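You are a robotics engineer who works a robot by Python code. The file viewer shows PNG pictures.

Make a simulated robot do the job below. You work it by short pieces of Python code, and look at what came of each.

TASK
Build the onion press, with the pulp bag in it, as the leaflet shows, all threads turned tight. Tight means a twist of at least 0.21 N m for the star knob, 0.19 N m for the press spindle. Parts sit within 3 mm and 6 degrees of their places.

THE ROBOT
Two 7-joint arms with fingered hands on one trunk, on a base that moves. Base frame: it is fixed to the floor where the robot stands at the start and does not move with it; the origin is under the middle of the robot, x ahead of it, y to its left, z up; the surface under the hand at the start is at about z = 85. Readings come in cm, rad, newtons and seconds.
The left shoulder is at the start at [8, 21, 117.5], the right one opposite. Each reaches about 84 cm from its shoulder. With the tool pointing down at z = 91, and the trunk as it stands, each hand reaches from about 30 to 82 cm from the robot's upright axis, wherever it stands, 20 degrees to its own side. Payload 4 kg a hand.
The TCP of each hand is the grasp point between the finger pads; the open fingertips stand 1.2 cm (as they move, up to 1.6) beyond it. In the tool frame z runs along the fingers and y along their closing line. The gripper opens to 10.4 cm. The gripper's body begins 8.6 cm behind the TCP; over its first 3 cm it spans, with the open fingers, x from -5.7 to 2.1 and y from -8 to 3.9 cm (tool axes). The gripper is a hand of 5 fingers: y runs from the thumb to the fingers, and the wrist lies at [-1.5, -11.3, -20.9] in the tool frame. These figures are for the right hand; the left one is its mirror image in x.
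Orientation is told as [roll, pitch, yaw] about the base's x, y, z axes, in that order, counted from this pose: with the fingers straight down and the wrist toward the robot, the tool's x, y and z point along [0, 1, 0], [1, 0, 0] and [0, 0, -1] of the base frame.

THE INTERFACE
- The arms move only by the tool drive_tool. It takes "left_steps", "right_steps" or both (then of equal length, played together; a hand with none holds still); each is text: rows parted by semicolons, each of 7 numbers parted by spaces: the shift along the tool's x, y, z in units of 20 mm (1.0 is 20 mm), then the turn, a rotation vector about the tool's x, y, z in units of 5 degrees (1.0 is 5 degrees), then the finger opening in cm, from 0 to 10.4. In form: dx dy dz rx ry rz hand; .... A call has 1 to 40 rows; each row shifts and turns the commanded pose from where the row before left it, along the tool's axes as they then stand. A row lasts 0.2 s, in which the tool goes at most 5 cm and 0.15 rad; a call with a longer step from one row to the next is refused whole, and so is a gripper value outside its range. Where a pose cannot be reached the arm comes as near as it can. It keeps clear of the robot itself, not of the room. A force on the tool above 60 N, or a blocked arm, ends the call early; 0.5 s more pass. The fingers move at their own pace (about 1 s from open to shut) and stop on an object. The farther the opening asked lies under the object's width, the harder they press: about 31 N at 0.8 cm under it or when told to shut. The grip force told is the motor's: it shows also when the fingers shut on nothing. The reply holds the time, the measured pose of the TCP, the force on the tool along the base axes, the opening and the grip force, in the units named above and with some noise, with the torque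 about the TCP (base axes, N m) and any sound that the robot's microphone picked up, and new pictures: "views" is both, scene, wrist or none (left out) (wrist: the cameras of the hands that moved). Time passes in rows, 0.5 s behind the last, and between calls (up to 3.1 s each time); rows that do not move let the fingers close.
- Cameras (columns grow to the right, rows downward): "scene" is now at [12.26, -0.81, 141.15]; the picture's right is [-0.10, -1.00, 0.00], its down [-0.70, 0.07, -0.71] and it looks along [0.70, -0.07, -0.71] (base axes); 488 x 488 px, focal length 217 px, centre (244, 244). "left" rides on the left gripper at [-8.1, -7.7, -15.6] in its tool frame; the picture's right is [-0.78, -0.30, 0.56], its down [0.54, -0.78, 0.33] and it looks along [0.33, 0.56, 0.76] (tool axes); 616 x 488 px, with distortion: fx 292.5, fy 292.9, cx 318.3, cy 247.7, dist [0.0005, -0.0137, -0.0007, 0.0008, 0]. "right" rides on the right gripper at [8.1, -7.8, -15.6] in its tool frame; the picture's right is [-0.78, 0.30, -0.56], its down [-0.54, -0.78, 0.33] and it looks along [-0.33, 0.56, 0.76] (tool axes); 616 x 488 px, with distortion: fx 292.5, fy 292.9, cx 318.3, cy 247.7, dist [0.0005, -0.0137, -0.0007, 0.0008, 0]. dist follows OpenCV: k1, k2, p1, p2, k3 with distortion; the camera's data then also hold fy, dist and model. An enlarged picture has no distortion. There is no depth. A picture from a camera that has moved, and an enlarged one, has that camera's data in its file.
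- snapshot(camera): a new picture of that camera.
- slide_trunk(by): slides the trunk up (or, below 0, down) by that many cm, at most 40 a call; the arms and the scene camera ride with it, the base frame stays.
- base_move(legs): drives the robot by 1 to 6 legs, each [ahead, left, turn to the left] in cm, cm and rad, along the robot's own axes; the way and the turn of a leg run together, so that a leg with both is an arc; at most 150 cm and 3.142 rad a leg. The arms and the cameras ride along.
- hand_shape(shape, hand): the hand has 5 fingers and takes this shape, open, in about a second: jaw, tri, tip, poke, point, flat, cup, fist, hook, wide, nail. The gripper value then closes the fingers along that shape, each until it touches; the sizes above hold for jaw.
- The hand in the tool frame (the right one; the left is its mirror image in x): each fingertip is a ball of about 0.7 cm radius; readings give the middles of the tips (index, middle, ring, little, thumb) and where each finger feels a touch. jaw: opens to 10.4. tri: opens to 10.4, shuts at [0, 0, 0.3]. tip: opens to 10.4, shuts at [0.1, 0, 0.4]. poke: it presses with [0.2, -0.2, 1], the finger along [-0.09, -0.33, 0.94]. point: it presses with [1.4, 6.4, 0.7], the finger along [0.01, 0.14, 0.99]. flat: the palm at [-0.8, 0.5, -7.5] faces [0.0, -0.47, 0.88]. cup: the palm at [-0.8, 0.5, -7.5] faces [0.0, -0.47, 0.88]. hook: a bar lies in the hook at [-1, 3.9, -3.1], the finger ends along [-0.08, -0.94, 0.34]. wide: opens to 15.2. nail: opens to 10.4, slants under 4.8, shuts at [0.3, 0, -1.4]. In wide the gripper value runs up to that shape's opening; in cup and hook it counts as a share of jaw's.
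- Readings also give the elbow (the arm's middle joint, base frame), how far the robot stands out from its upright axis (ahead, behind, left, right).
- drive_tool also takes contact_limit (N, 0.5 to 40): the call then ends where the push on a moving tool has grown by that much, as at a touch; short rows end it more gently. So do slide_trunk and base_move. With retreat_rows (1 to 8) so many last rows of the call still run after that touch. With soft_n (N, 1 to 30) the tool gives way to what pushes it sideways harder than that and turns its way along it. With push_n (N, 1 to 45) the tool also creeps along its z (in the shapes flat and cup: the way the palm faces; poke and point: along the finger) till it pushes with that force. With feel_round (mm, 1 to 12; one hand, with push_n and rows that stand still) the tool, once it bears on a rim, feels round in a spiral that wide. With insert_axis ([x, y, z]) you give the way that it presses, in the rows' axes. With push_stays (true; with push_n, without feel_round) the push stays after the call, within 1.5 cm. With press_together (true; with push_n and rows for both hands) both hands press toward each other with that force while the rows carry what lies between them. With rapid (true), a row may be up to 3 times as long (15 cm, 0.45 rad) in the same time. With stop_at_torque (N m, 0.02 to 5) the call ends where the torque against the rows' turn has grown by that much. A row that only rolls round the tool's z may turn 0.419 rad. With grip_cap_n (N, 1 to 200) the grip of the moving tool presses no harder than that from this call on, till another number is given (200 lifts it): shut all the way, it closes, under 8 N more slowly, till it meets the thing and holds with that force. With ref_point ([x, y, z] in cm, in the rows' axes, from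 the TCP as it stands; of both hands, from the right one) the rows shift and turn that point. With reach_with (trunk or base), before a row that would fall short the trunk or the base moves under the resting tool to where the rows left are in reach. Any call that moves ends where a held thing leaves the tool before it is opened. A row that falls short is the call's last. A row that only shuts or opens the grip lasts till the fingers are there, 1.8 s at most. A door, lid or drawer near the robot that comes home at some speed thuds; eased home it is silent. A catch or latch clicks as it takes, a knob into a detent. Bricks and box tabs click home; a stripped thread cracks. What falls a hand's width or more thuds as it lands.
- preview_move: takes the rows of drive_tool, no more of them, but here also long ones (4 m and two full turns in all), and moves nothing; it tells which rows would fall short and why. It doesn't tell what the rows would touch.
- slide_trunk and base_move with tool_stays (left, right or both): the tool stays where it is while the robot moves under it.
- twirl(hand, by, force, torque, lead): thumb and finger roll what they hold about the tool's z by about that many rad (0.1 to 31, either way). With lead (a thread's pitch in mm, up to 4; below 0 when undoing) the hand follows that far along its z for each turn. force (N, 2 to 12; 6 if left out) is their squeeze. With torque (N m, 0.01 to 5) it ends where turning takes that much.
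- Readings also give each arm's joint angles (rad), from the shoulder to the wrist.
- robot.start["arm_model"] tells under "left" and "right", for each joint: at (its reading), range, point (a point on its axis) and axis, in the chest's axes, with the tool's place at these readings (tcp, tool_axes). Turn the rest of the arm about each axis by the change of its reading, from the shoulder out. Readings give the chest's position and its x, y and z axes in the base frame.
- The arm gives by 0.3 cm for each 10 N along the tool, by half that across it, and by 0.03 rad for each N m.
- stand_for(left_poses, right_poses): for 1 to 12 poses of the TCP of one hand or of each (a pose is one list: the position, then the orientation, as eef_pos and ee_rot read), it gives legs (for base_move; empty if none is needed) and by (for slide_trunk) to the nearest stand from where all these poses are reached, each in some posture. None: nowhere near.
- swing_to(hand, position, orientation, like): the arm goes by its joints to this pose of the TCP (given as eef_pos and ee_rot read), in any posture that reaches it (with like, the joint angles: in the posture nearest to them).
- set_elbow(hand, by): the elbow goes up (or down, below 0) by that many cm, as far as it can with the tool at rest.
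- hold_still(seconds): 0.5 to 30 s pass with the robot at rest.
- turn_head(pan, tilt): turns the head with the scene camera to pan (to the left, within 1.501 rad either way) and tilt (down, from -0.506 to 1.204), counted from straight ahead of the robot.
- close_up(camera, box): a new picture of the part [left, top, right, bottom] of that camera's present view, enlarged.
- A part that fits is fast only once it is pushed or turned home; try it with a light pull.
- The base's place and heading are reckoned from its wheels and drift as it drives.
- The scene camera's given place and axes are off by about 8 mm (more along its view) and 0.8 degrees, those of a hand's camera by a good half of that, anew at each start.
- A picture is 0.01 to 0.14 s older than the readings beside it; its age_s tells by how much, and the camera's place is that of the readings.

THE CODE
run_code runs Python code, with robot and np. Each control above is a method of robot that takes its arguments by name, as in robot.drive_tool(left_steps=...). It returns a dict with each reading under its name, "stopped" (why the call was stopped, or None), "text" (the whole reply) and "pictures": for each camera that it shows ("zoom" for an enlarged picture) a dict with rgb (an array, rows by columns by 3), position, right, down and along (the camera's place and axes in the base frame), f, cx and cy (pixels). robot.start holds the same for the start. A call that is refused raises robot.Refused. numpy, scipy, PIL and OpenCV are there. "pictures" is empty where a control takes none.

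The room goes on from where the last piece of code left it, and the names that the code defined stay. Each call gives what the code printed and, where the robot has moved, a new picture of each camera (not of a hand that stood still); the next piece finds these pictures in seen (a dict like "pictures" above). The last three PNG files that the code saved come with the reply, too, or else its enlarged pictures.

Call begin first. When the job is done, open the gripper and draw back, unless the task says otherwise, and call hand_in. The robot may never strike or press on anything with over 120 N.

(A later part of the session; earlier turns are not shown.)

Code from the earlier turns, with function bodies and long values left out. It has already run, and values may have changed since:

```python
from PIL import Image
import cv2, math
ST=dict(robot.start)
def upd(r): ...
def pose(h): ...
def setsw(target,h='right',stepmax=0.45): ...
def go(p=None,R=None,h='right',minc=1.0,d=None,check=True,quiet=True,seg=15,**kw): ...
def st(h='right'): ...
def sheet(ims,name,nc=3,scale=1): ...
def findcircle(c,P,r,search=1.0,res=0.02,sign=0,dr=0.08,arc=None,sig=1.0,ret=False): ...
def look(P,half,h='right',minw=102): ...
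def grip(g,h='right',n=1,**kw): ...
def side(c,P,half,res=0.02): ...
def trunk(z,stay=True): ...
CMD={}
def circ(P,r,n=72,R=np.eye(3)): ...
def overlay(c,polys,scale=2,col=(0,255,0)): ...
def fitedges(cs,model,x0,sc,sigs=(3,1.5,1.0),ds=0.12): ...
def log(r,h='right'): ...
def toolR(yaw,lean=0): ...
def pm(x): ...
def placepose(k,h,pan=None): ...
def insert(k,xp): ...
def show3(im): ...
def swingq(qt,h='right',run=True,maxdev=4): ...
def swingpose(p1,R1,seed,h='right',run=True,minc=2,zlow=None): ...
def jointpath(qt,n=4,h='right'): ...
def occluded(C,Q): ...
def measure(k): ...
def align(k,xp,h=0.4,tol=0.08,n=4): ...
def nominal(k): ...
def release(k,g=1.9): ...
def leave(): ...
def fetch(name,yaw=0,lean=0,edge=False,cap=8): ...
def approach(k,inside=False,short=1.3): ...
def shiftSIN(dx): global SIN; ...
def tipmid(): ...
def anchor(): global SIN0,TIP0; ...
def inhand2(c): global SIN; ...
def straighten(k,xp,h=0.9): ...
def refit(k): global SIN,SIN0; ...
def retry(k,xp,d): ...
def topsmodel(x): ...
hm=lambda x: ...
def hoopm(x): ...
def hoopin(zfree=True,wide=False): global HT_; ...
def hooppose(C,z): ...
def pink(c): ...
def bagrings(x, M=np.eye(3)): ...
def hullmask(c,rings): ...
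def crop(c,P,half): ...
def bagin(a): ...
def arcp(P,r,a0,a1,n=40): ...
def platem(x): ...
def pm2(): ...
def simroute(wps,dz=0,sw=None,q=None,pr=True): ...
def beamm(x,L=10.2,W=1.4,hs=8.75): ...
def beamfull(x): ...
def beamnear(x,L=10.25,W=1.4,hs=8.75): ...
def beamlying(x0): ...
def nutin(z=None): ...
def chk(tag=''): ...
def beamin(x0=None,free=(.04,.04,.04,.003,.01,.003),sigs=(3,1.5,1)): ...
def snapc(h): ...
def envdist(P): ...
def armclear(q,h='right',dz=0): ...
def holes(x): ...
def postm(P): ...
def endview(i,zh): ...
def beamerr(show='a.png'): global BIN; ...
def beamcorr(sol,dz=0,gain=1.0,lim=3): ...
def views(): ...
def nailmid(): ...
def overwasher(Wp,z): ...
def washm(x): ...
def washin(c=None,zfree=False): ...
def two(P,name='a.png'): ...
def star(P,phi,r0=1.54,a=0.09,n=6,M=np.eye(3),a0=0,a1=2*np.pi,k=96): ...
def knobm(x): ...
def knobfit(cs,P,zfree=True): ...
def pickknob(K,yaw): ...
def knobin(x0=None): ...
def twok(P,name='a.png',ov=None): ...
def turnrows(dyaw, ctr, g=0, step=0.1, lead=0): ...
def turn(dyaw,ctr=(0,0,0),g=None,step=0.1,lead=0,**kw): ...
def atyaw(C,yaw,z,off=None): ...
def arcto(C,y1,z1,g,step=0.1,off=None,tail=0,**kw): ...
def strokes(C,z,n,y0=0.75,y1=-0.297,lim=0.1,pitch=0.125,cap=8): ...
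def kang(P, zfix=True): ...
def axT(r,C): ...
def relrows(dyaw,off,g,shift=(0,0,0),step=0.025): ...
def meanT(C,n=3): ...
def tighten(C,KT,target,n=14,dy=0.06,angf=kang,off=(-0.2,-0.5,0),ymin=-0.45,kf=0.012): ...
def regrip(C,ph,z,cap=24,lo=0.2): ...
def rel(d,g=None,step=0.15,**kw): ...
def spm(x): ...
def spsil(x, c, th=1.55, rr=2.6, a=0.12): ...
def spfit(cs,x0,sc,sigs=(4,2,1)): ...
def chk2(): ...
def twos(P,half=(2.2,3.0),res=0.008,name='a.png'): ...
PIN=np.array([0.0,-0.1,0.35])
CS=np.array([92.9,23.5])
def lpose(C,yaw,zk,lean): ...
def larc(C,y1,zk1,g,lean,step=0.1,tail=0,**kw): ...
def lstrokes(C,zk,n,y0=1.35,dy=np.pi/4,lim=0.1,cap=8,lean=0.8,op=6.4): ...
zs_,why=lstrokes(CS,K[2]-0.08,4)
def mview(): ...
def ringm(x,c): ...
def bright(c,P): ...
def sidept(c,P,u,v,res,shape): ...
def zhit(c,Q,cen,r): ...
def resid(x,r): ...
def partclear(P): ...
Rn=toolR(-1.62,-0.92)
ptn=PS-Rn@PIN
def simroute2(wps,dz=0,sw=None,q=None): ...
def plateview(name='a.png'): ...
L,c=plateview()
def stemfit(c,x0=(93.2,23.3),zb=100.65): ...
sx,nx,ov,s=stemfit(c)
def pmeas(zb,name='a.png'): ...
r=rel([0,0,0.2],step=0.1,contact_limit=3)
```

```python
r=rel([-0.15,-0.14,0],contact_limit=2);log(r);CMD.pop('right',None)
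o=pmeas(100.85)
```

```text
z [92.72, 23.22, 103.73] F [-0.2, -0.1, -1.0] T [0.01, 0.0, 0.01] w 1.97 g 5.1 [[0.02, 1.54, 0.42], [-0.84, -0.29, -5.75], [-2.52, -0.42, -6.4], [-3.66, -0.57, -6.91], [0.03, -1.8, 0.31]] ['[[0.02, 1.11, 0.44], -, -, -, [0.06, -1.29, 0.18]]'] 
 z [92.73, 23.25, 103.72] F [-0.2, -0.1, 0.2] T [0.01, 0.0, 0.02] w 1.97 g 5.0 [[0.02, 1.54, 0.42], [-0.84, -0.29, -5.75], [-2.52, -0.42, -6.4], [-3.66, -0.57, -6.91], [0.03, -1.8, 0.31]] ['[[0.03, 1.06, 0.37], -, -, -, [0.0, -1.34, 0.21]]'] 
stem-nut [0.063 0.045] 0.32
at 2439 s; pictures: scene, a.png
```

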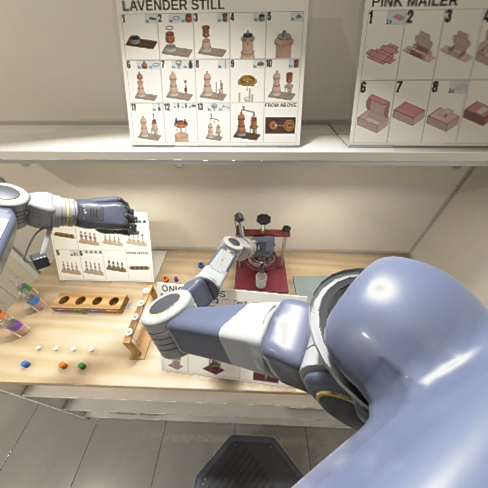

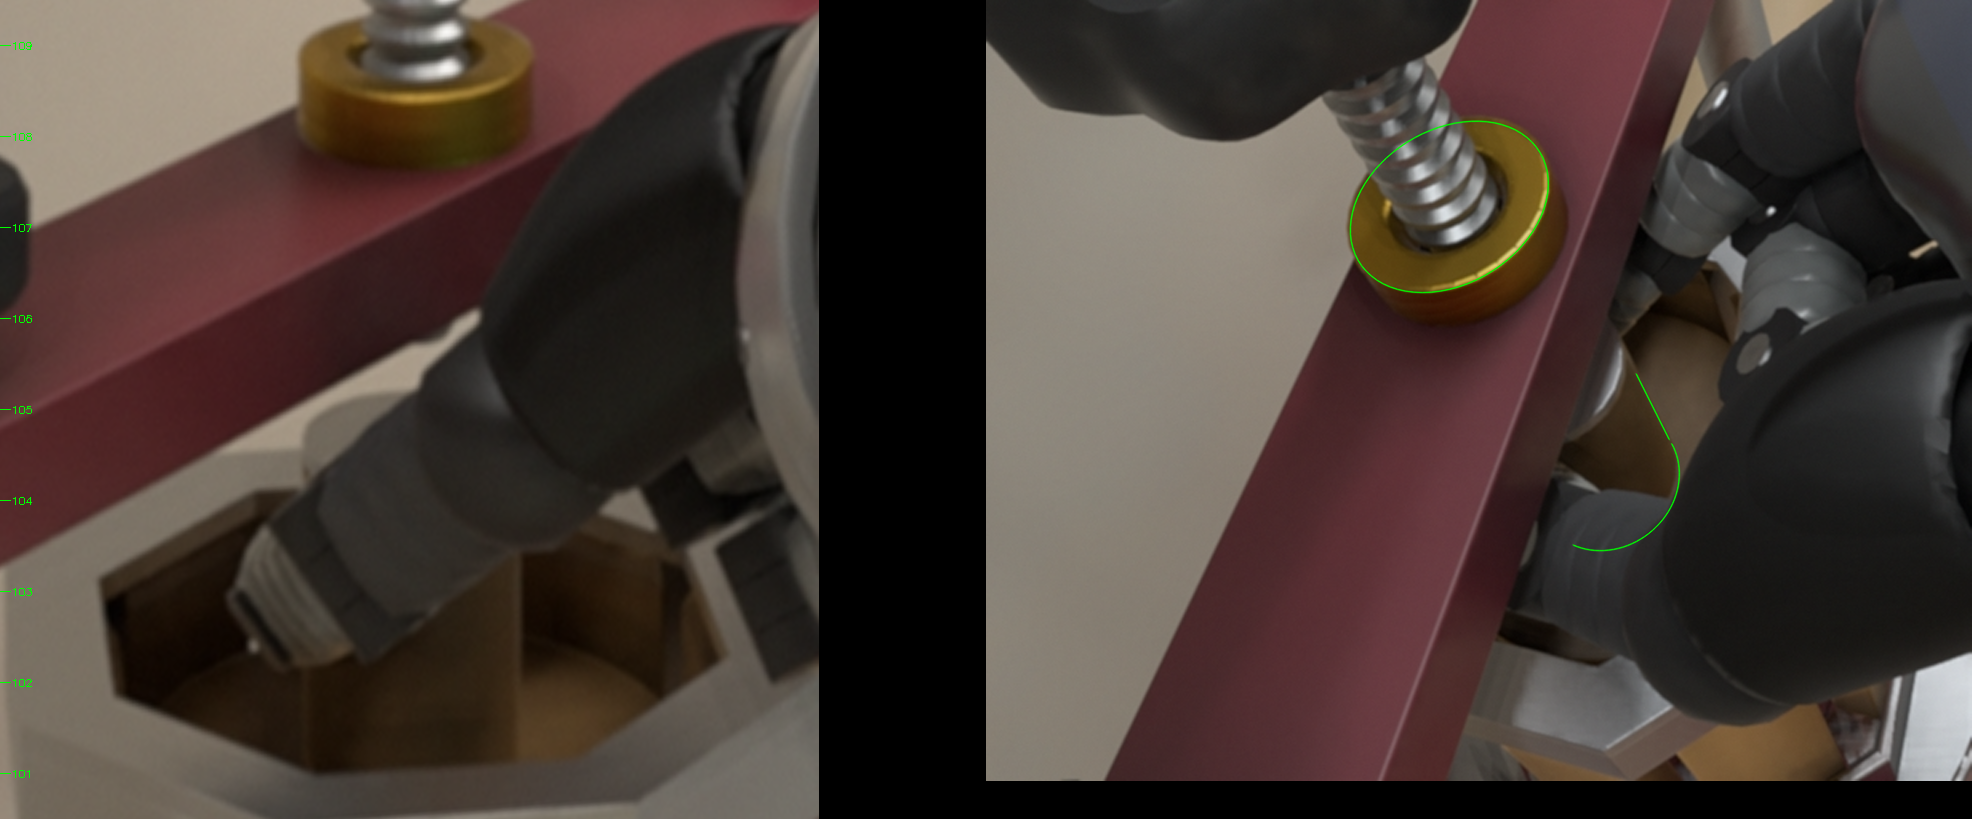

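```python
r=rel([0,0,-0.15],step=0.08,contact_limit=2);log(r)
r=upd(robot.hold_still(seconds=0.6));log(r)
if r['right_contact_force'][2]<1.0:
    r=rel([0,0,-0.14],step=0.07,contact_limit=2);log(r)
    r=upd(robot.hold_still(seconds=0.6));log(r)
CMD.pop('right',None)
o=pmeas(100.65)
```

```text
z [92.78, 23.25, 103.51] F [-0.1, 0.2, -1.0] T [-0.03, 0.05, 0.04] w 1.97 g 5.8 [[0.02, 1.54, 0.42], [-0.84, -0.29, -5.75], [-2.52, -0.42, -6.4], [-3.66, -0.57, -6.91], [0.03, -1.8, 0.31]] ['[[-0.02, 1.09, 0.47], -, -, -, [-0.04, -1.25, 0.22]]'] 
 z [92.78, 23.26, 103.52] F [0.9, 0.1, 0.6] T [-0.03, 0.0, 0.03] w 1.97 g 5.0 [[0.02, 1.54, 0.42], [-0.84, -0.29, -5.75], [-2.52, -0.42, -6.4], [-3.66, -0.57, -6.91], [0.03, -1.8, 0.31]] ['[[0.0, 1.11, 0.46], -, -, -, [-0.05, -1.31, 0.26]]'] 
 z [92.6, 23.25, 103.39] F [0.6, -0.7, 0.1] T [-0.03, 0.0, -0.04] w 1.97 g 5.3 [[0.02, 1.54, 0.42], [-0.84, -0.29, -5.75], [-2.52, -0.42, -6.4], [-3.66, -0.57, -6.91], [0.03, -1.8, 0.31]] ['[[-0.02, 1.07, 0.36], -, -, -, [0.03, -1.26, 0.15]]'] 
 z [92.59, 23.24, 103.38] F [0.3, -1.1, 1.7] T [0.02, 0.0, -0.03] w 1.97 g 4.5 [[0.02, 1.54, 0.42], [-0.84, -0.29, -5.75], [-2.52, -0.42, -6.4], [-3.66, -0.57, -6.91], [0.03, -1.8, 0.31]] ['[[0.02, 1.2, 0.4], -, -, -, [-0.1, -1.31, 0.18]]'] 
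 z [92.59, 23.24, 103.38] F [-0.5, 1.1, 1.0] T [-0.02, -0.02, -0.01] w 1.97 g 5.5 [[0.02, 1.54, 0.42], [-0.84, -0.29, -5.75], [-2.52, -0.42, -6.4], [-3.66, -0.57, -6.91], [0.03, -1.8, 0.31]] ['[[0.09, 1.16, 0.47], -, -, -, [-0.01, -1.3, 0.16]]'] 
stem-nut [ 0.786 -1.025] 0.33
at 2442 s; pictures: scene, a.png
```

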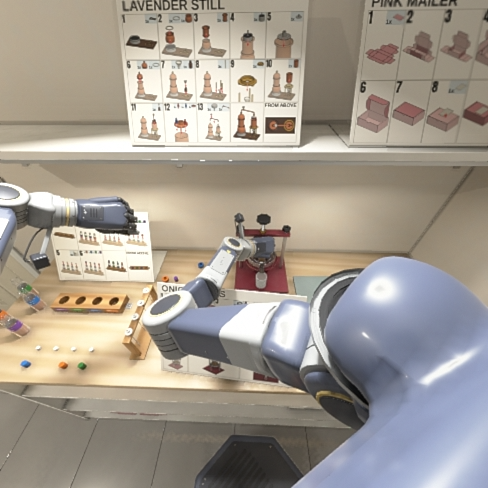

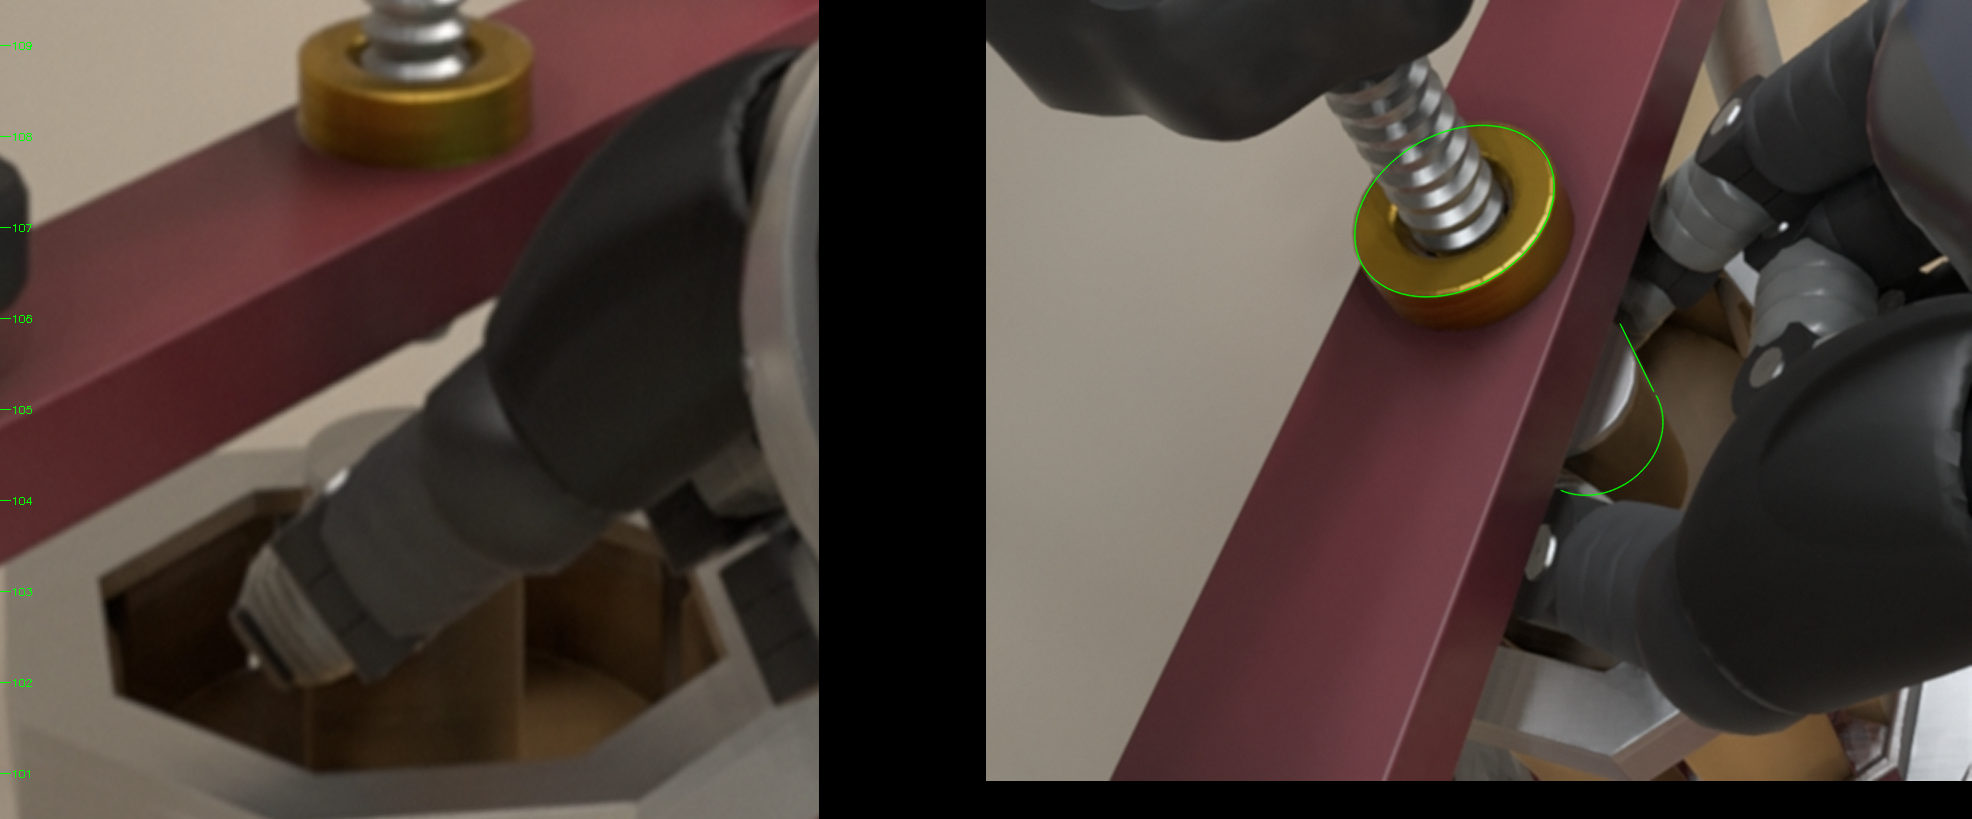

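```python
r=grip(3.8,n=2,quiet=True);log(r)
o=pmeas(100.65)
```

```text
z [92.59, 23.24, 103.34] F [0.1, 0.4, 0.3] T [-0.03, -0.02, -0.02] w 3.79 g 0.1 [[-0.01, 2.61, 0.35], [-0.91, -0.41, -4.69], [-2.46, -0.64, -5.51], [-3.63, -0.81, -6.26], [0.07, -2.7, 0.24]] [] 
 z [92.6, 23.25, 103.34] F [0.8, -0.8, 0.3] T [0.01, 0.01, 0.01] w 3.79 g 0.0 [[-0.01, 2.61, 0.35], [-0.91, -0.41, -4.69], [-2.46, -0.64, -5.51], [-3.63, -0.81, -6.26], [0.07, -2.7, 0.24]] [] 
stem-nut [ 0.162 -0.142] 0.46
at 2444 s; pictures: scene, right, a.png
```

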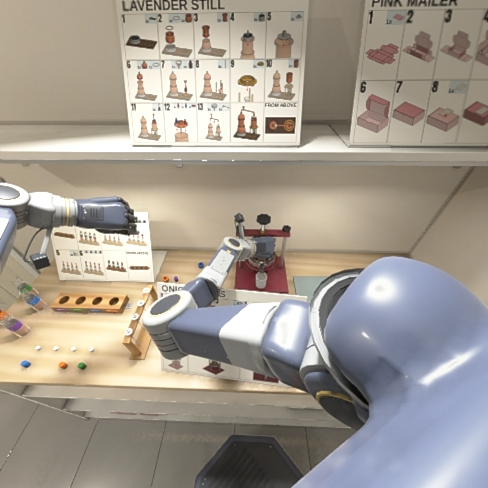

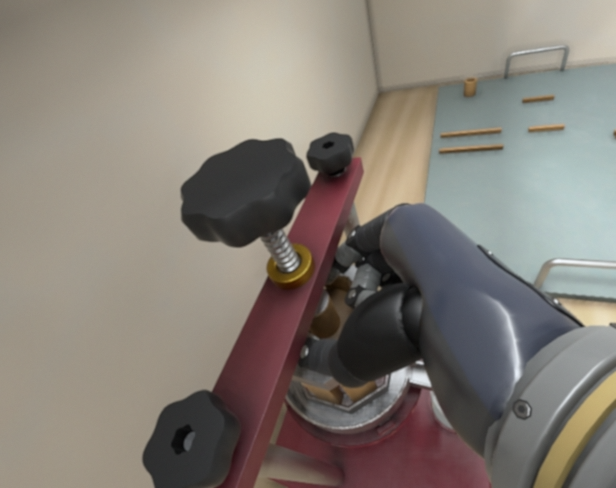

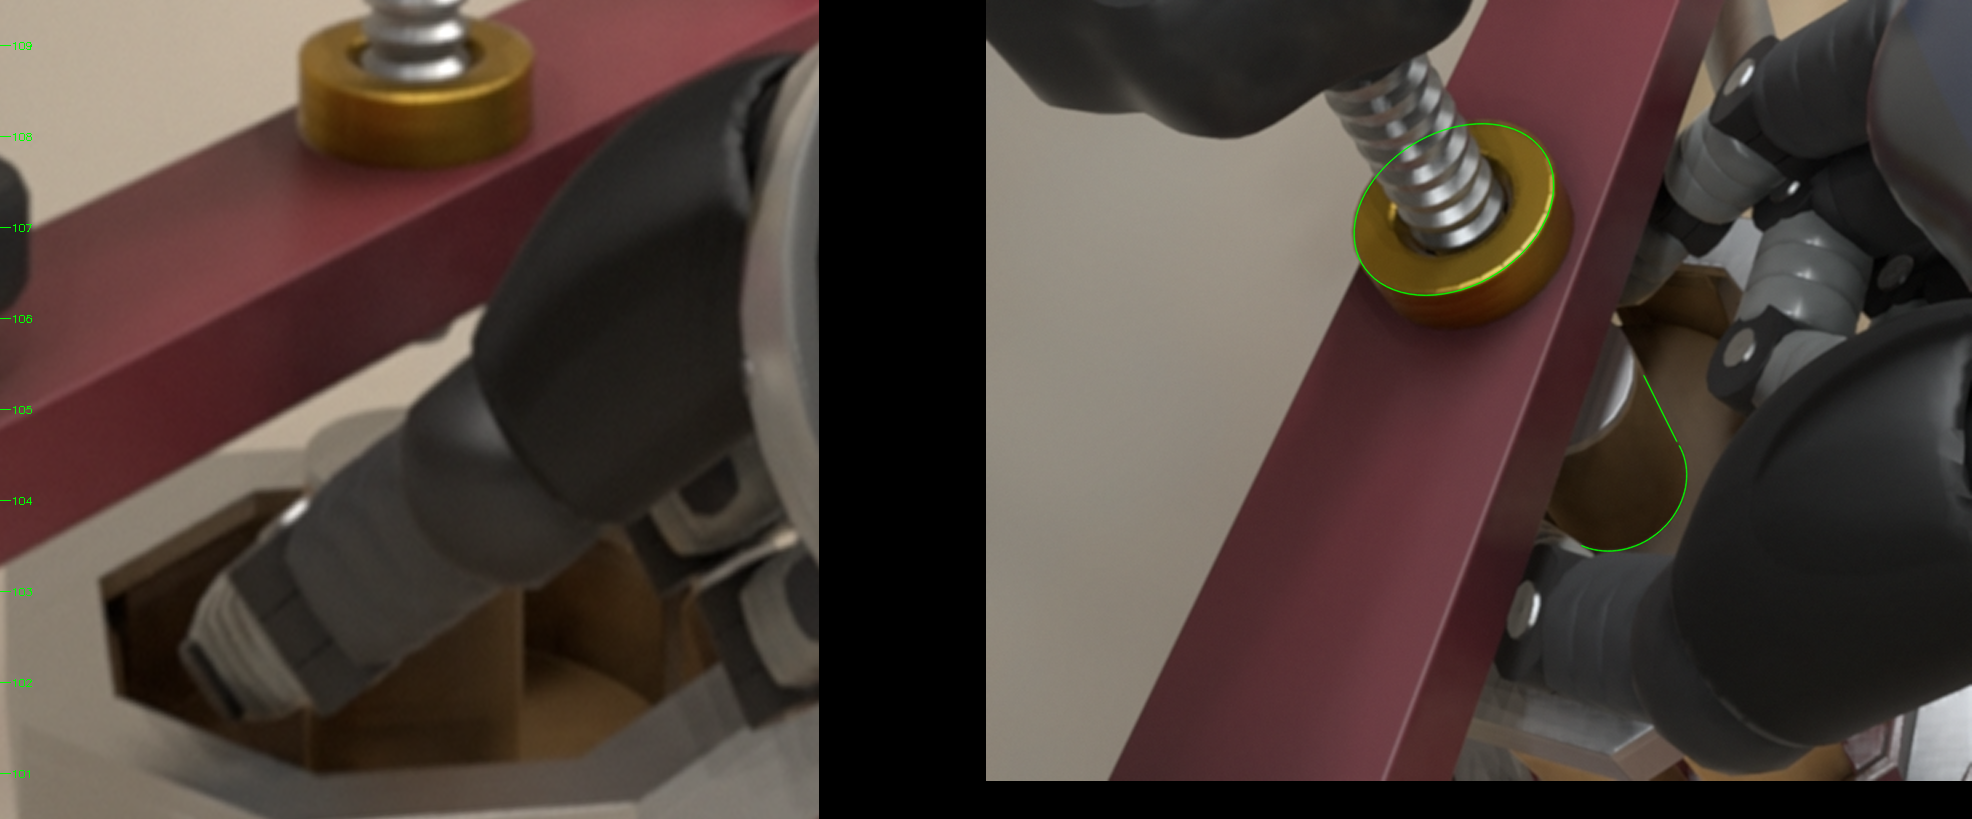

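```python
print(ptn, look([93,23.4,104],4.5)['position'])
p,R=pose('right')
r=go(p-5*Rn[:,2],Rn,step=0.6,contact_limit=3);log(r);st('right')
```

```text
[ 92.917  23.214 103.412] [ 85.292  31.672 120.078]
 z [88.77, 23.37, 106.4] F [-0.1, 0.6, 0.0] T [-0.01, 0.01, 0.02] w 3.79 g 0.0 [[-0.01, 2.61, 0.35], [-0.91, -0.41, -4.69], [-2.46, -0.64, -5.51], [-3.63, -0.81, -6.26], [0.07, -2.7, 0.24]] [] 
right pos [ 88.77  23.37 106.4 ] rot [ 0.921 -0.001 -1.618] F [-0.1, 0.6, 0.0] w 3.79 g 0.0 | sw -1.64 qm 0.56(j7) clr [20.5 19.   4.3  5.3] zs 138.21
at 2446 s; pictures: scene, right, 2637_zoom.png
```

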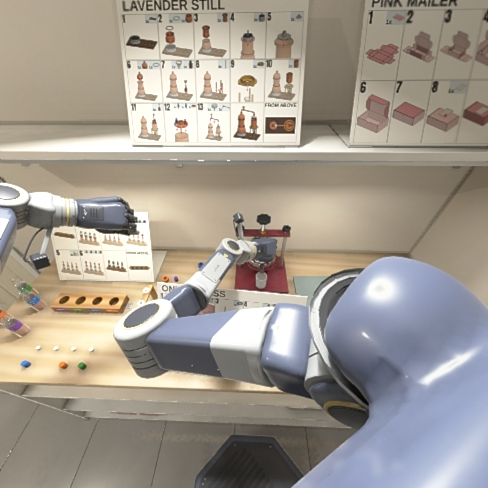

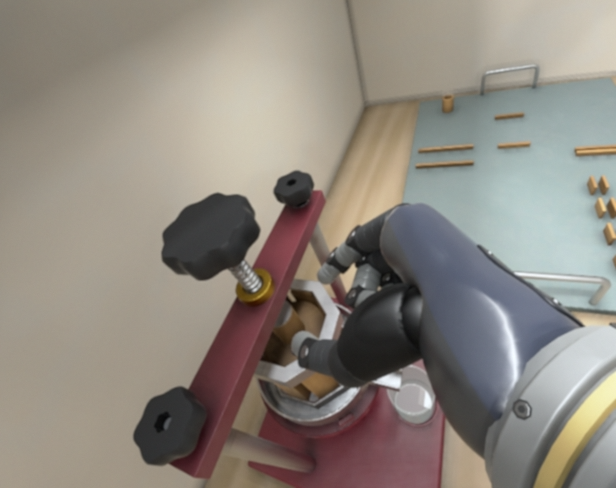

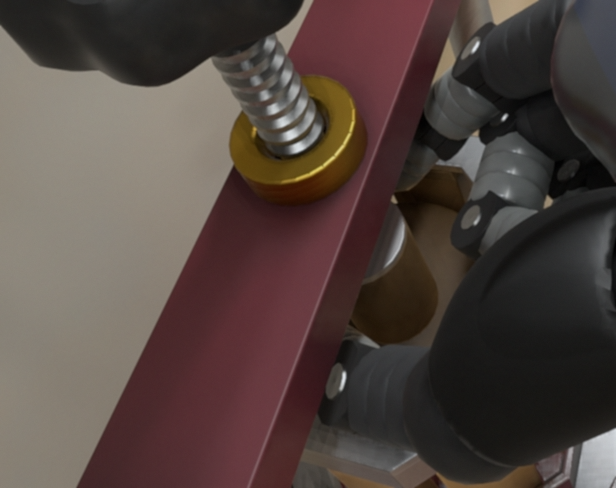

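```python
r=go([84,23,109],Rn);st('right')
setsw(-2.0);st('right')
r=go([83,22,110],toolR(-1.4,-0.3));st('right')
r=go([83,21,110],toolR(-0.8,-0.1));st('right')
r=go([83,20,110],toolR(0,0));st('right')
```

```text
right pos [ 84.12  23.2  109.1 ] rot [ 0.919 -0.002 -1.627] F [0.3, 0.9, -0.9] w 3.79 g 0.0 | sw -1.58 qm 0.61(j5) clr [25.3 23.8  5.6  5.4] zs 138.42
swivel -2.08
right pos [ 84.22  23.25 108.97] rot [ 0.922 -0.007 -1.63 ] F [0.8, 0.2, -0.2] w 3.79 g 0.1 | sw -2.08 qm 0.87(j7) clr [22.2 20.7  5.1  5.4] zs 138.35
right pos [ 83.    22.01 110.07] rot [ 0.297 -0.003 -1.403] F [-0.5, 0.4, 0.0] w 3.79 g 0.0 | sw -1.82 qm 0.92(j2) clr [20.1 18.6  8.7  6.1] zs 138.35
right pos [ 83.15  21.21 109.99] rot [ 0.097  0.    -0.803] F [0.3, -0.2, 1.1] w 3.79 g 0.1 | sw -1.72 qm 0.84(j2) clr [20.3 18.8  8.6  7.2] zs 138.33
right pos [ 83.    20.12 110.09] rot [ 0.     0.002 -0.002] F [0.1, 0.0, 0.0] w 3.79 g 0.0 | sw -1.81 qm 0.79(j6) clr [15.8 14.3  9.   7.9] zs 138.29
at 2455 s; pictures: scene, right
```

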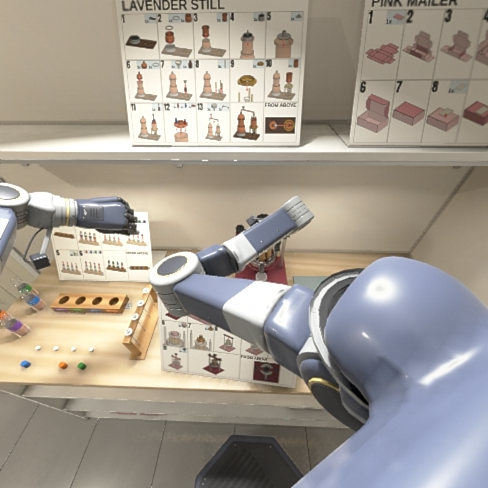

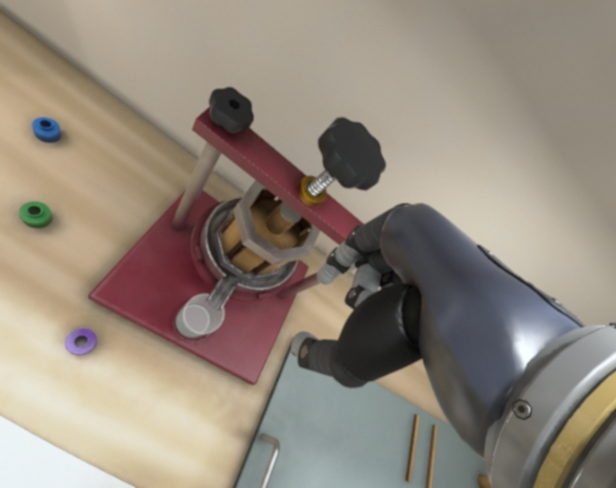

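```python
r=upd(robot.hold_still(seconds=1))
c,L=twos([92.95,23.45,105],(4.2,5.0),0.011)
print(c['position'],L['position'])
sx,nx,ov,s=stemfit(c,(93.05,23.45),100.65);print(sx-nx[:2],s)
sheet([overlay(c,ov,1.6)],'b.png',1)
```

```text
image right [-0.28 -0.96] width 765
image right [-0.82 -0.58] width 765
[ 74.998  28.777 126.475] [ 59.98  69.94 129.75]
[ 0.13  -0.138] 0.5132090520326875
at 2456 s; pictures: scene, a.png, b.png
```

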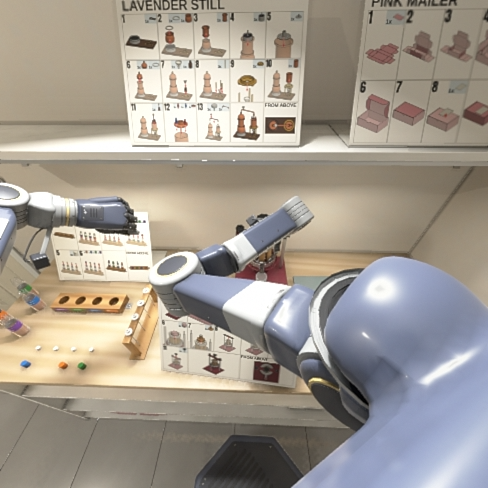

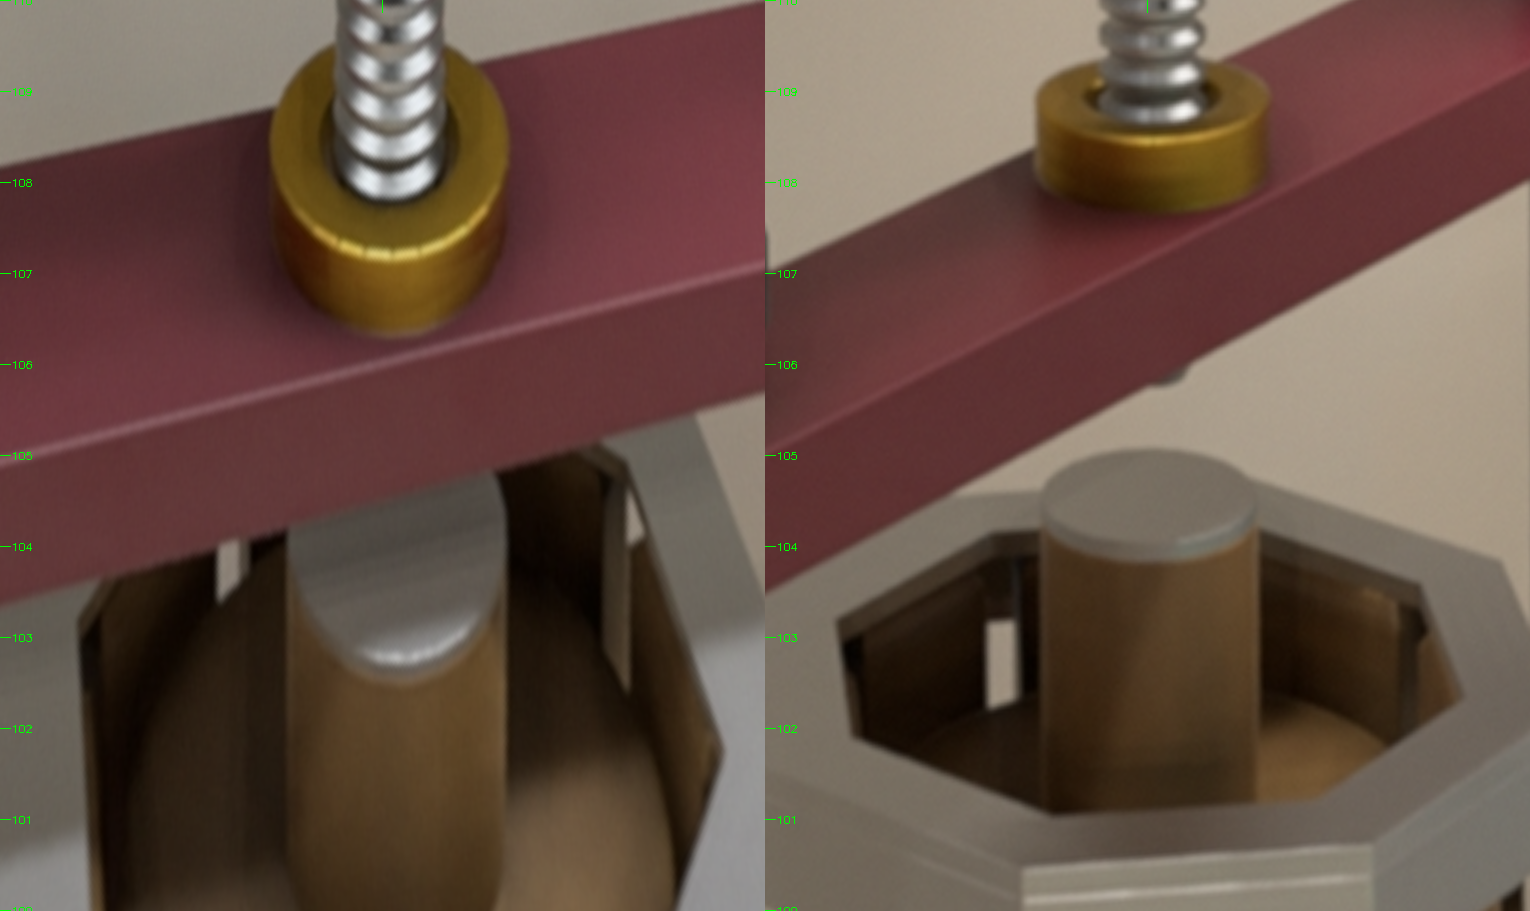

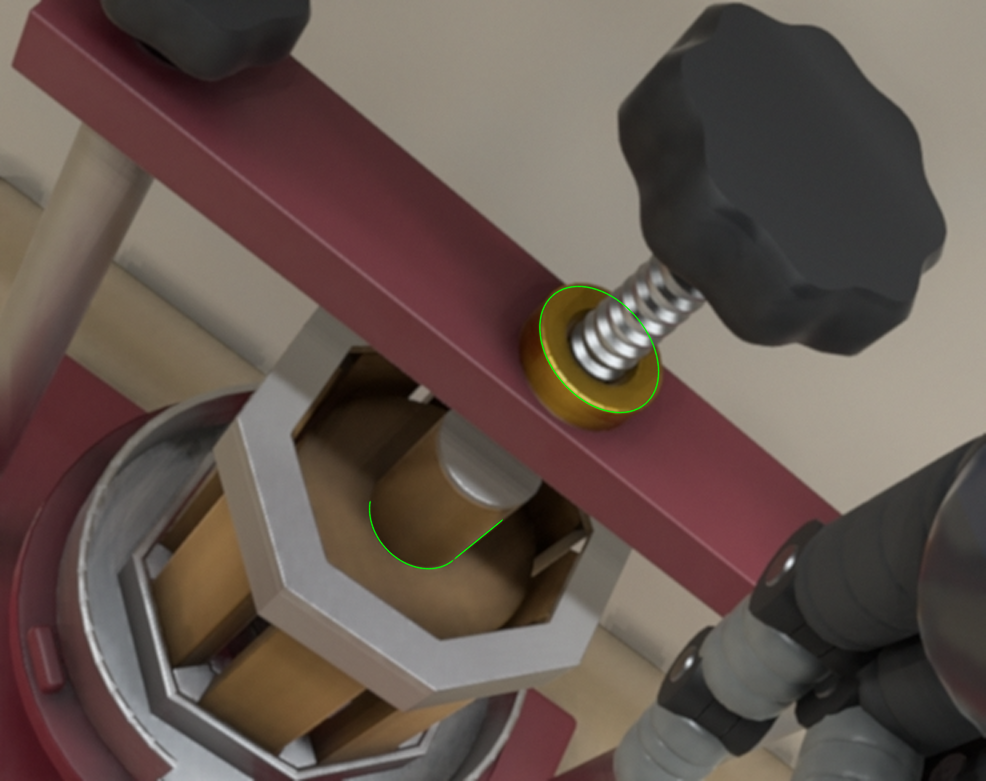

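```python
trunk(135);st('right')
setsw(-1.55);st('right')
grip(6.4,quiet=True)
r=go([82,22,113],toolR(0.5,0.5));st('right')
r=go([84,23,117],toolR(1.2,0.8));st('right')
```

```text
right pos [ 82.98  20.19 110.09] rot [ 0.004  0.002 -0.002] F [-0.3, 0.4, -0.4] w 3.79 g 0.1 | sw -1.80 qm 0.73(j6) clr [14.4 12.9  9.1  8. ] zs 134.96
swivel -1.55
right pos [ 82.83  20.11 110.15] rot [ 0.004  0.002 -0.001] F [-0.2, -1.0, -0.7] w 3.79 g 0.1 | sw -1.55 qm 0.63(j2) clr [19.  17.5  9.2  8. ] zs 134.1
right pos [ 81.94  22.15 113.03] rot [-0.498  0.     0.497] F [-0.3, -0.5, 0.3] w 6.5 g 0.1 | sw -1.79 qm 0.65(j4) clr [19.  17.5 12.2  9.6] zs 134.86
right pos [ 83.98  23.14 116.97] rot [-0.8    0.002  1.199] F [-0.7, -0.1, -0.7] w 6.5 g 0.0 | sw -1.95 qm 0.40(j6) clr [12.7 11.2 12.5  8.1] zs 135.03
at 2462 s; pictures: scene, right, left
```

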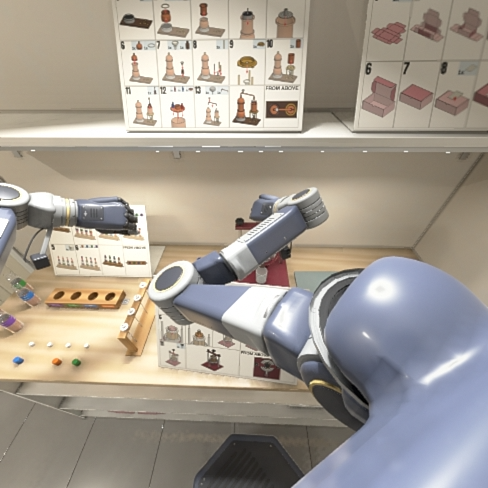

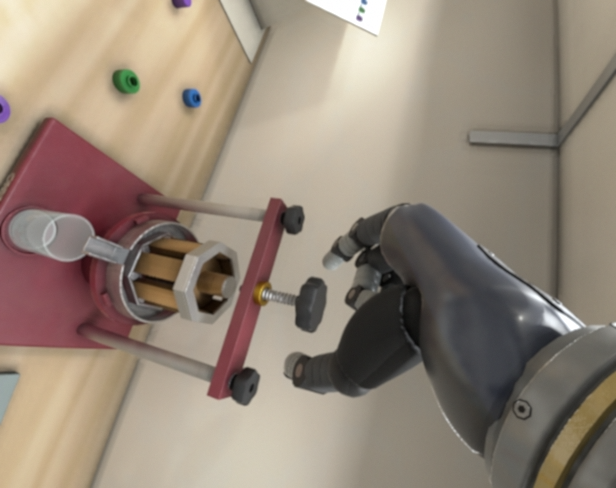

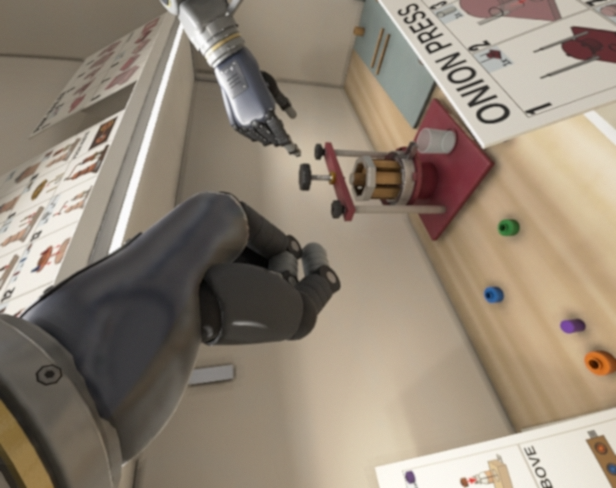

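```python
print(CS,zs_,PIN)
p,R=lpose(CS,1.35,zs_+3,0.8)
r=go(p,R,step=1.0);st('right')
print(ST['right_joint angles'])
r=upd(robot.hold_still(seconds=0.6))
c,L=twos([92.9,23.5,114.5],(5,4.5),0.013)
```

```text
[92.9 23.5] 113.96682377868093 [ 0.   -0.1   0.35]
right pos [ 92.77  23.57 117.26] rot [-0.799 -0.002  1.346] F [0.3, 0.4, -0.1] w 6.5 g 0.1 | sw -1.93 qm 0.43(j6) clr [10.9  9.4  3.8  3.6] zs 134.99
[0.059, 1.288, 1.347, 1.574, -0.309, -1.574, -2.354]
image right [ 0.18 -0.98] width 771
image right [-0.82 -0.58] width 771
at 2465 s; pictures: scene, right, a.png
```

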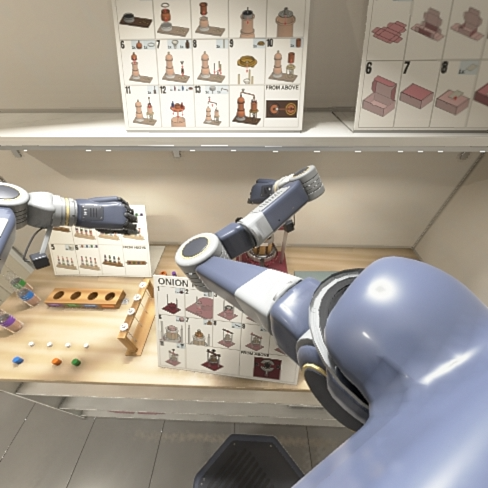

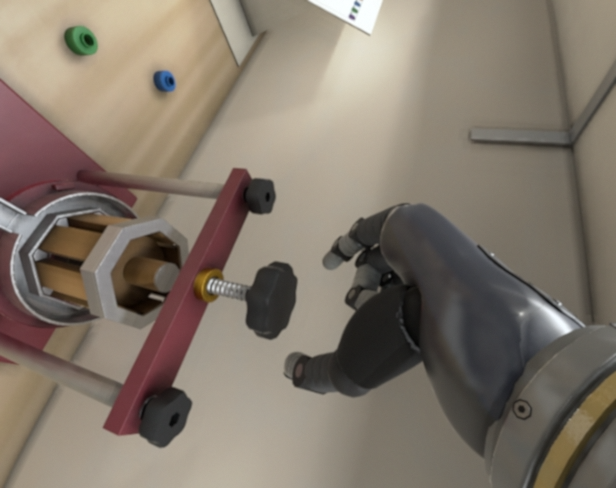

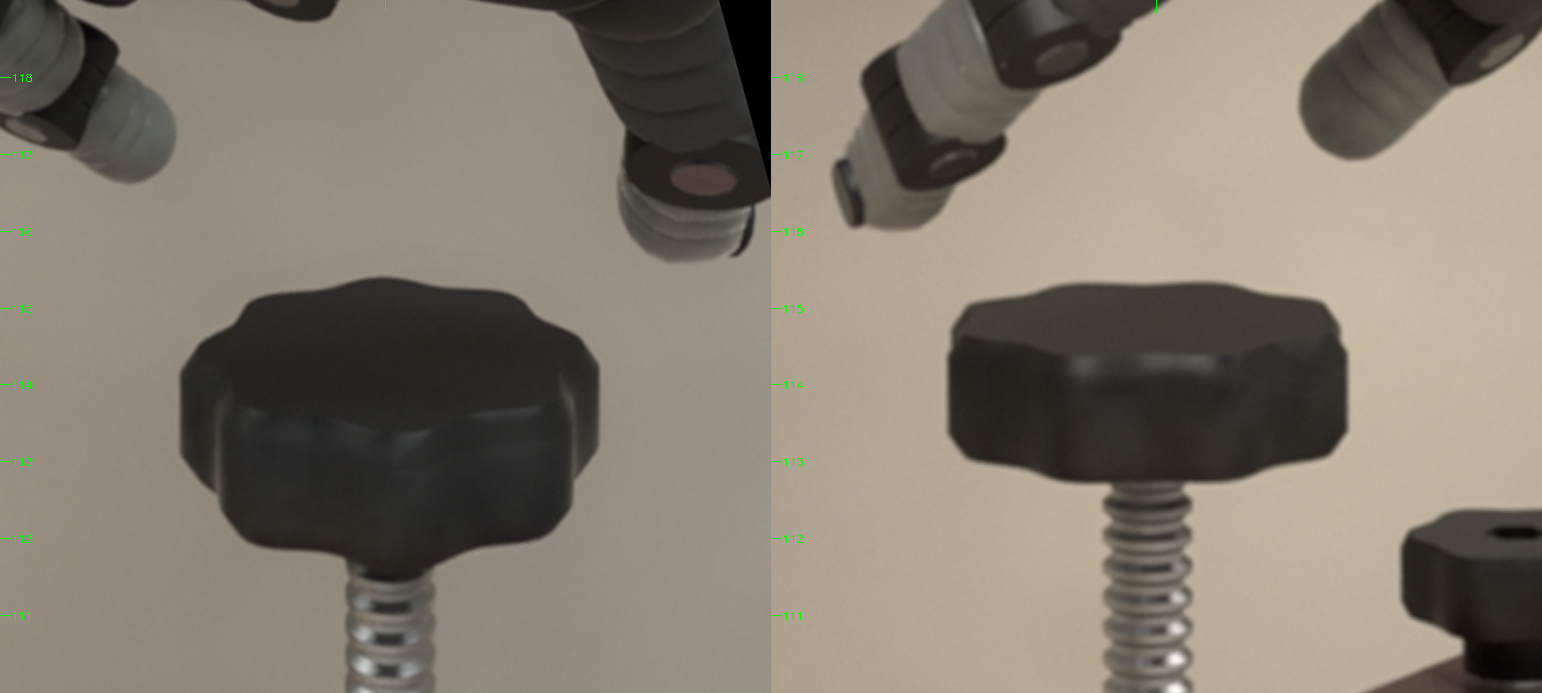

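```python
p,R=lpose(CS,1.35,zs_,0.8)
r=go(p,R,step=0.5,contact_limit=3);log(r)
zs_,why=lstrokes(CS,zs_,6);print(zs_,why);st('right')
c,L=twos([92.9,23.5,109],(5,7),0.016)
```

```text
z [92.73, 23.74, 114.2] F [0.5, -0.5, 0.3] T [-0.02, -0.03, 0.02] w 6.5 g 0.0 [[0.03, 3.87, 0.47], [-0.91, -0.41, -4.69], [-2.46, -0.64, -5.51], [-3.63, -0.81, -6.26], [0.0, -3.99, 0.32]] [] 
0 2473.3 [ 92.93  23.43 113.85] 0.568 F [1.3, 0.6, -0.1] T [0.03, 0.0, 0.02] w 4.46 4.42 sw -1.82 q6 -0.73
1 2482.7 [ 92.99  23.42 113.84] 0.567 F [-3.0, -1.1, 0.2] T [0.0, 0.0, 0.02] w 4.44 4.39 sw -1.8 q6 -0.728
2 2491.0 [ 93.04  23.41 113.8 ] 0.567 F [0.9, -2.7, 0.0] T [-0.03, 0.01, 0.02] w 4.52 4.55 sw -1.78 q6 -0.705
3 2499.0 [ 92.93  23.41 113.78] 0.57 F [0.6, -0.9, 1.1] T [0.0, -0.02, 0.0] w 4.35 4.35 sw -1.78 q6 -0.71
4 2508.5 [ 92.92  23.5  113.79] 0.57 F [0.2, -1.3, 0.6] T [0.01, 0.02, 0.06] w 4.43 4.5 sw -1.78 q6 -0.705
5 2517.9 [ 92.91  23.46 113.63] 0.562 F [-0.7, -1.5, -0.1] T [0.02, -0.01, 0.03] w 4.43 4.44 sw -1.75 q6 -0.677
113.66682377868095 None
right pos [ 92.86  23.73 113.87] rot [-0.804 -0.002  0.562] F [-0.7, -1.5, -0.1] w 4.44 g 8.3 | sw -1.75 qm 0.81(j2) clr [17.7 16.2  7.3  7.1] zs 135.07
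image right [-0.56 -0.83] width 625
image right [-0.82 -0.58] width 625
at 2518 s; pictures: scene, right, a.png
```

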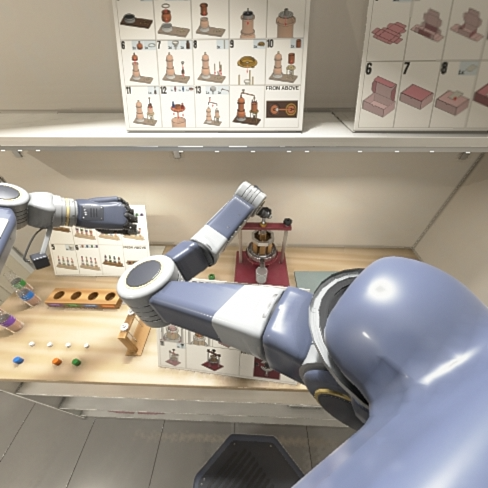

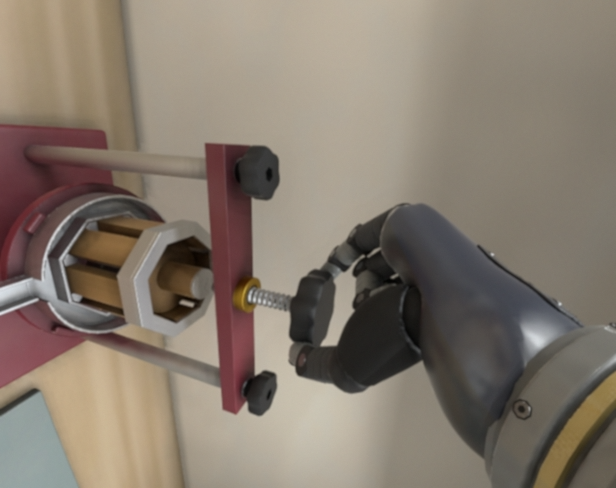

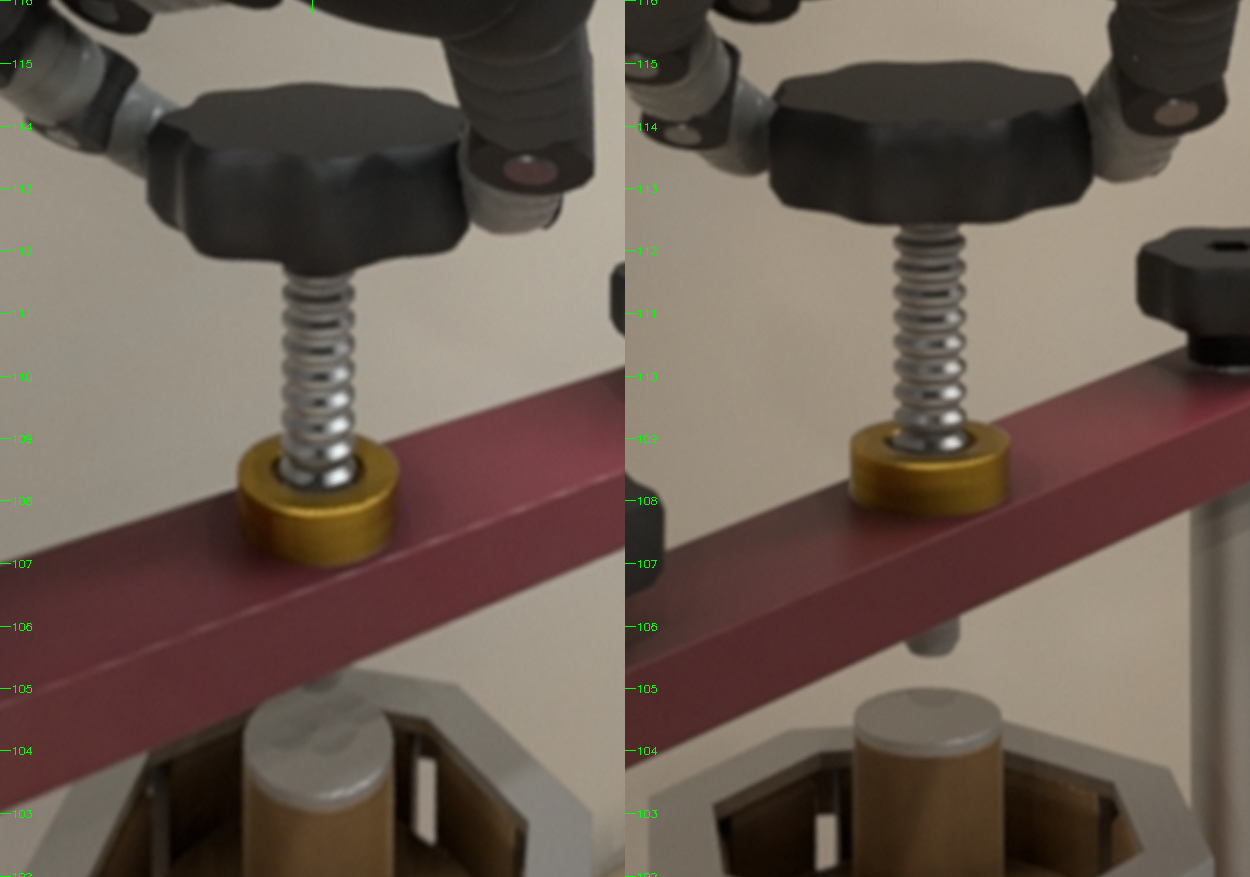

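```python
zs_,why=lstrokes(CS,zs_,10);print(zs_,why);st('right')
c,L=twos([92.9,23.5,109],(5,7),0.016)
```

```text
0 2526.0 [ 92.86  23.37 113.56] 0.565 F [2.3, -2.2, 0.1] T [-0.02, 0.0, 0.03] w 4.51 4.43 sw -1.77 q6 -0.695
1 2534.3 [ 92.96  23.6  113.62] 0.562 F [-0.7, -1.7, 1.6] T [-0.02, 0.02, 0.05] w 4.37 4.32 sw -1.75 q6 -0.682
2 2542.9 [ 92.94  23.54 113.63] 0.566 F [1.4, 0.3, 0.8] T [0.04, -0.04, 0.01] w 4.32 4.28 sw -1.74 q6 -0.677
3 2551.4 [ 92.94  23.59 113.37] 0.566 F [-1.4, 0.0, 0.0] T [-0.03, 0.04, 0.03] w 4.4 4.32 sw -1.73 q6 -0.675
4 2559.9 [ 93.02  23.48 113.34] 0.559 F [0.2, -1.4, -0.5] T [-0.02, 0.03, 0.03] w 4.42 4.4 sw -1.71 q6 -0.651
5 2568.3 [ 92.99  23.43 113.4 ] 0.564 F [1.5, -1.2, 0.8] T [0.0, -0.02, 0.08] w 4.43 4.33 sw -1.71 q6 -0.66
6 2576.7 [ 92.91  23.32 113.32] 0.569 F [0.2, 0.1, 0.5] T [0.03, 0.02, 0.02] w 4.39 4.34 sw -1.72 q6 -0.667
7 2585.7 [ 92.94  23.48 113.18] 0.568 F [1.9, 0.3, 0.1] T [-0.01, 0.01, 0.04] w 4.26 4.18 sw -1.69 q6 -0.644
8 2596.0 [ 92.98  23.53 113.25] 0.564 F [1.7, -1.1, 0.8] T [-0.01, -0.02, 0.06] w 4.41 4.42 sw -1.7 q6 -0.649
9 2604.2 [ 92.91  23.47 113.09] 0.563 F [-0.4, -1.3, 0.7] T [-0.04, -0.04, 0.07] w 4.54 4.48 sw -1.7 q6 -0.644
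113.16682377868098 None
right pos [ 92.86  23.74 113.33] rot [-0.802  0.001  0.563] F [-0.4, -1.3, 0.7] w 4.48 g 8.1 | sw -1.70 qm 0.78(j2) clr [18.4 16.9  7.7  7. ] zs 134.92
image right [-0.57 -0.82] width 625
image right [-0.82 -0.58] width 625
at 2604 s; pictures: scene, right, a.png
```

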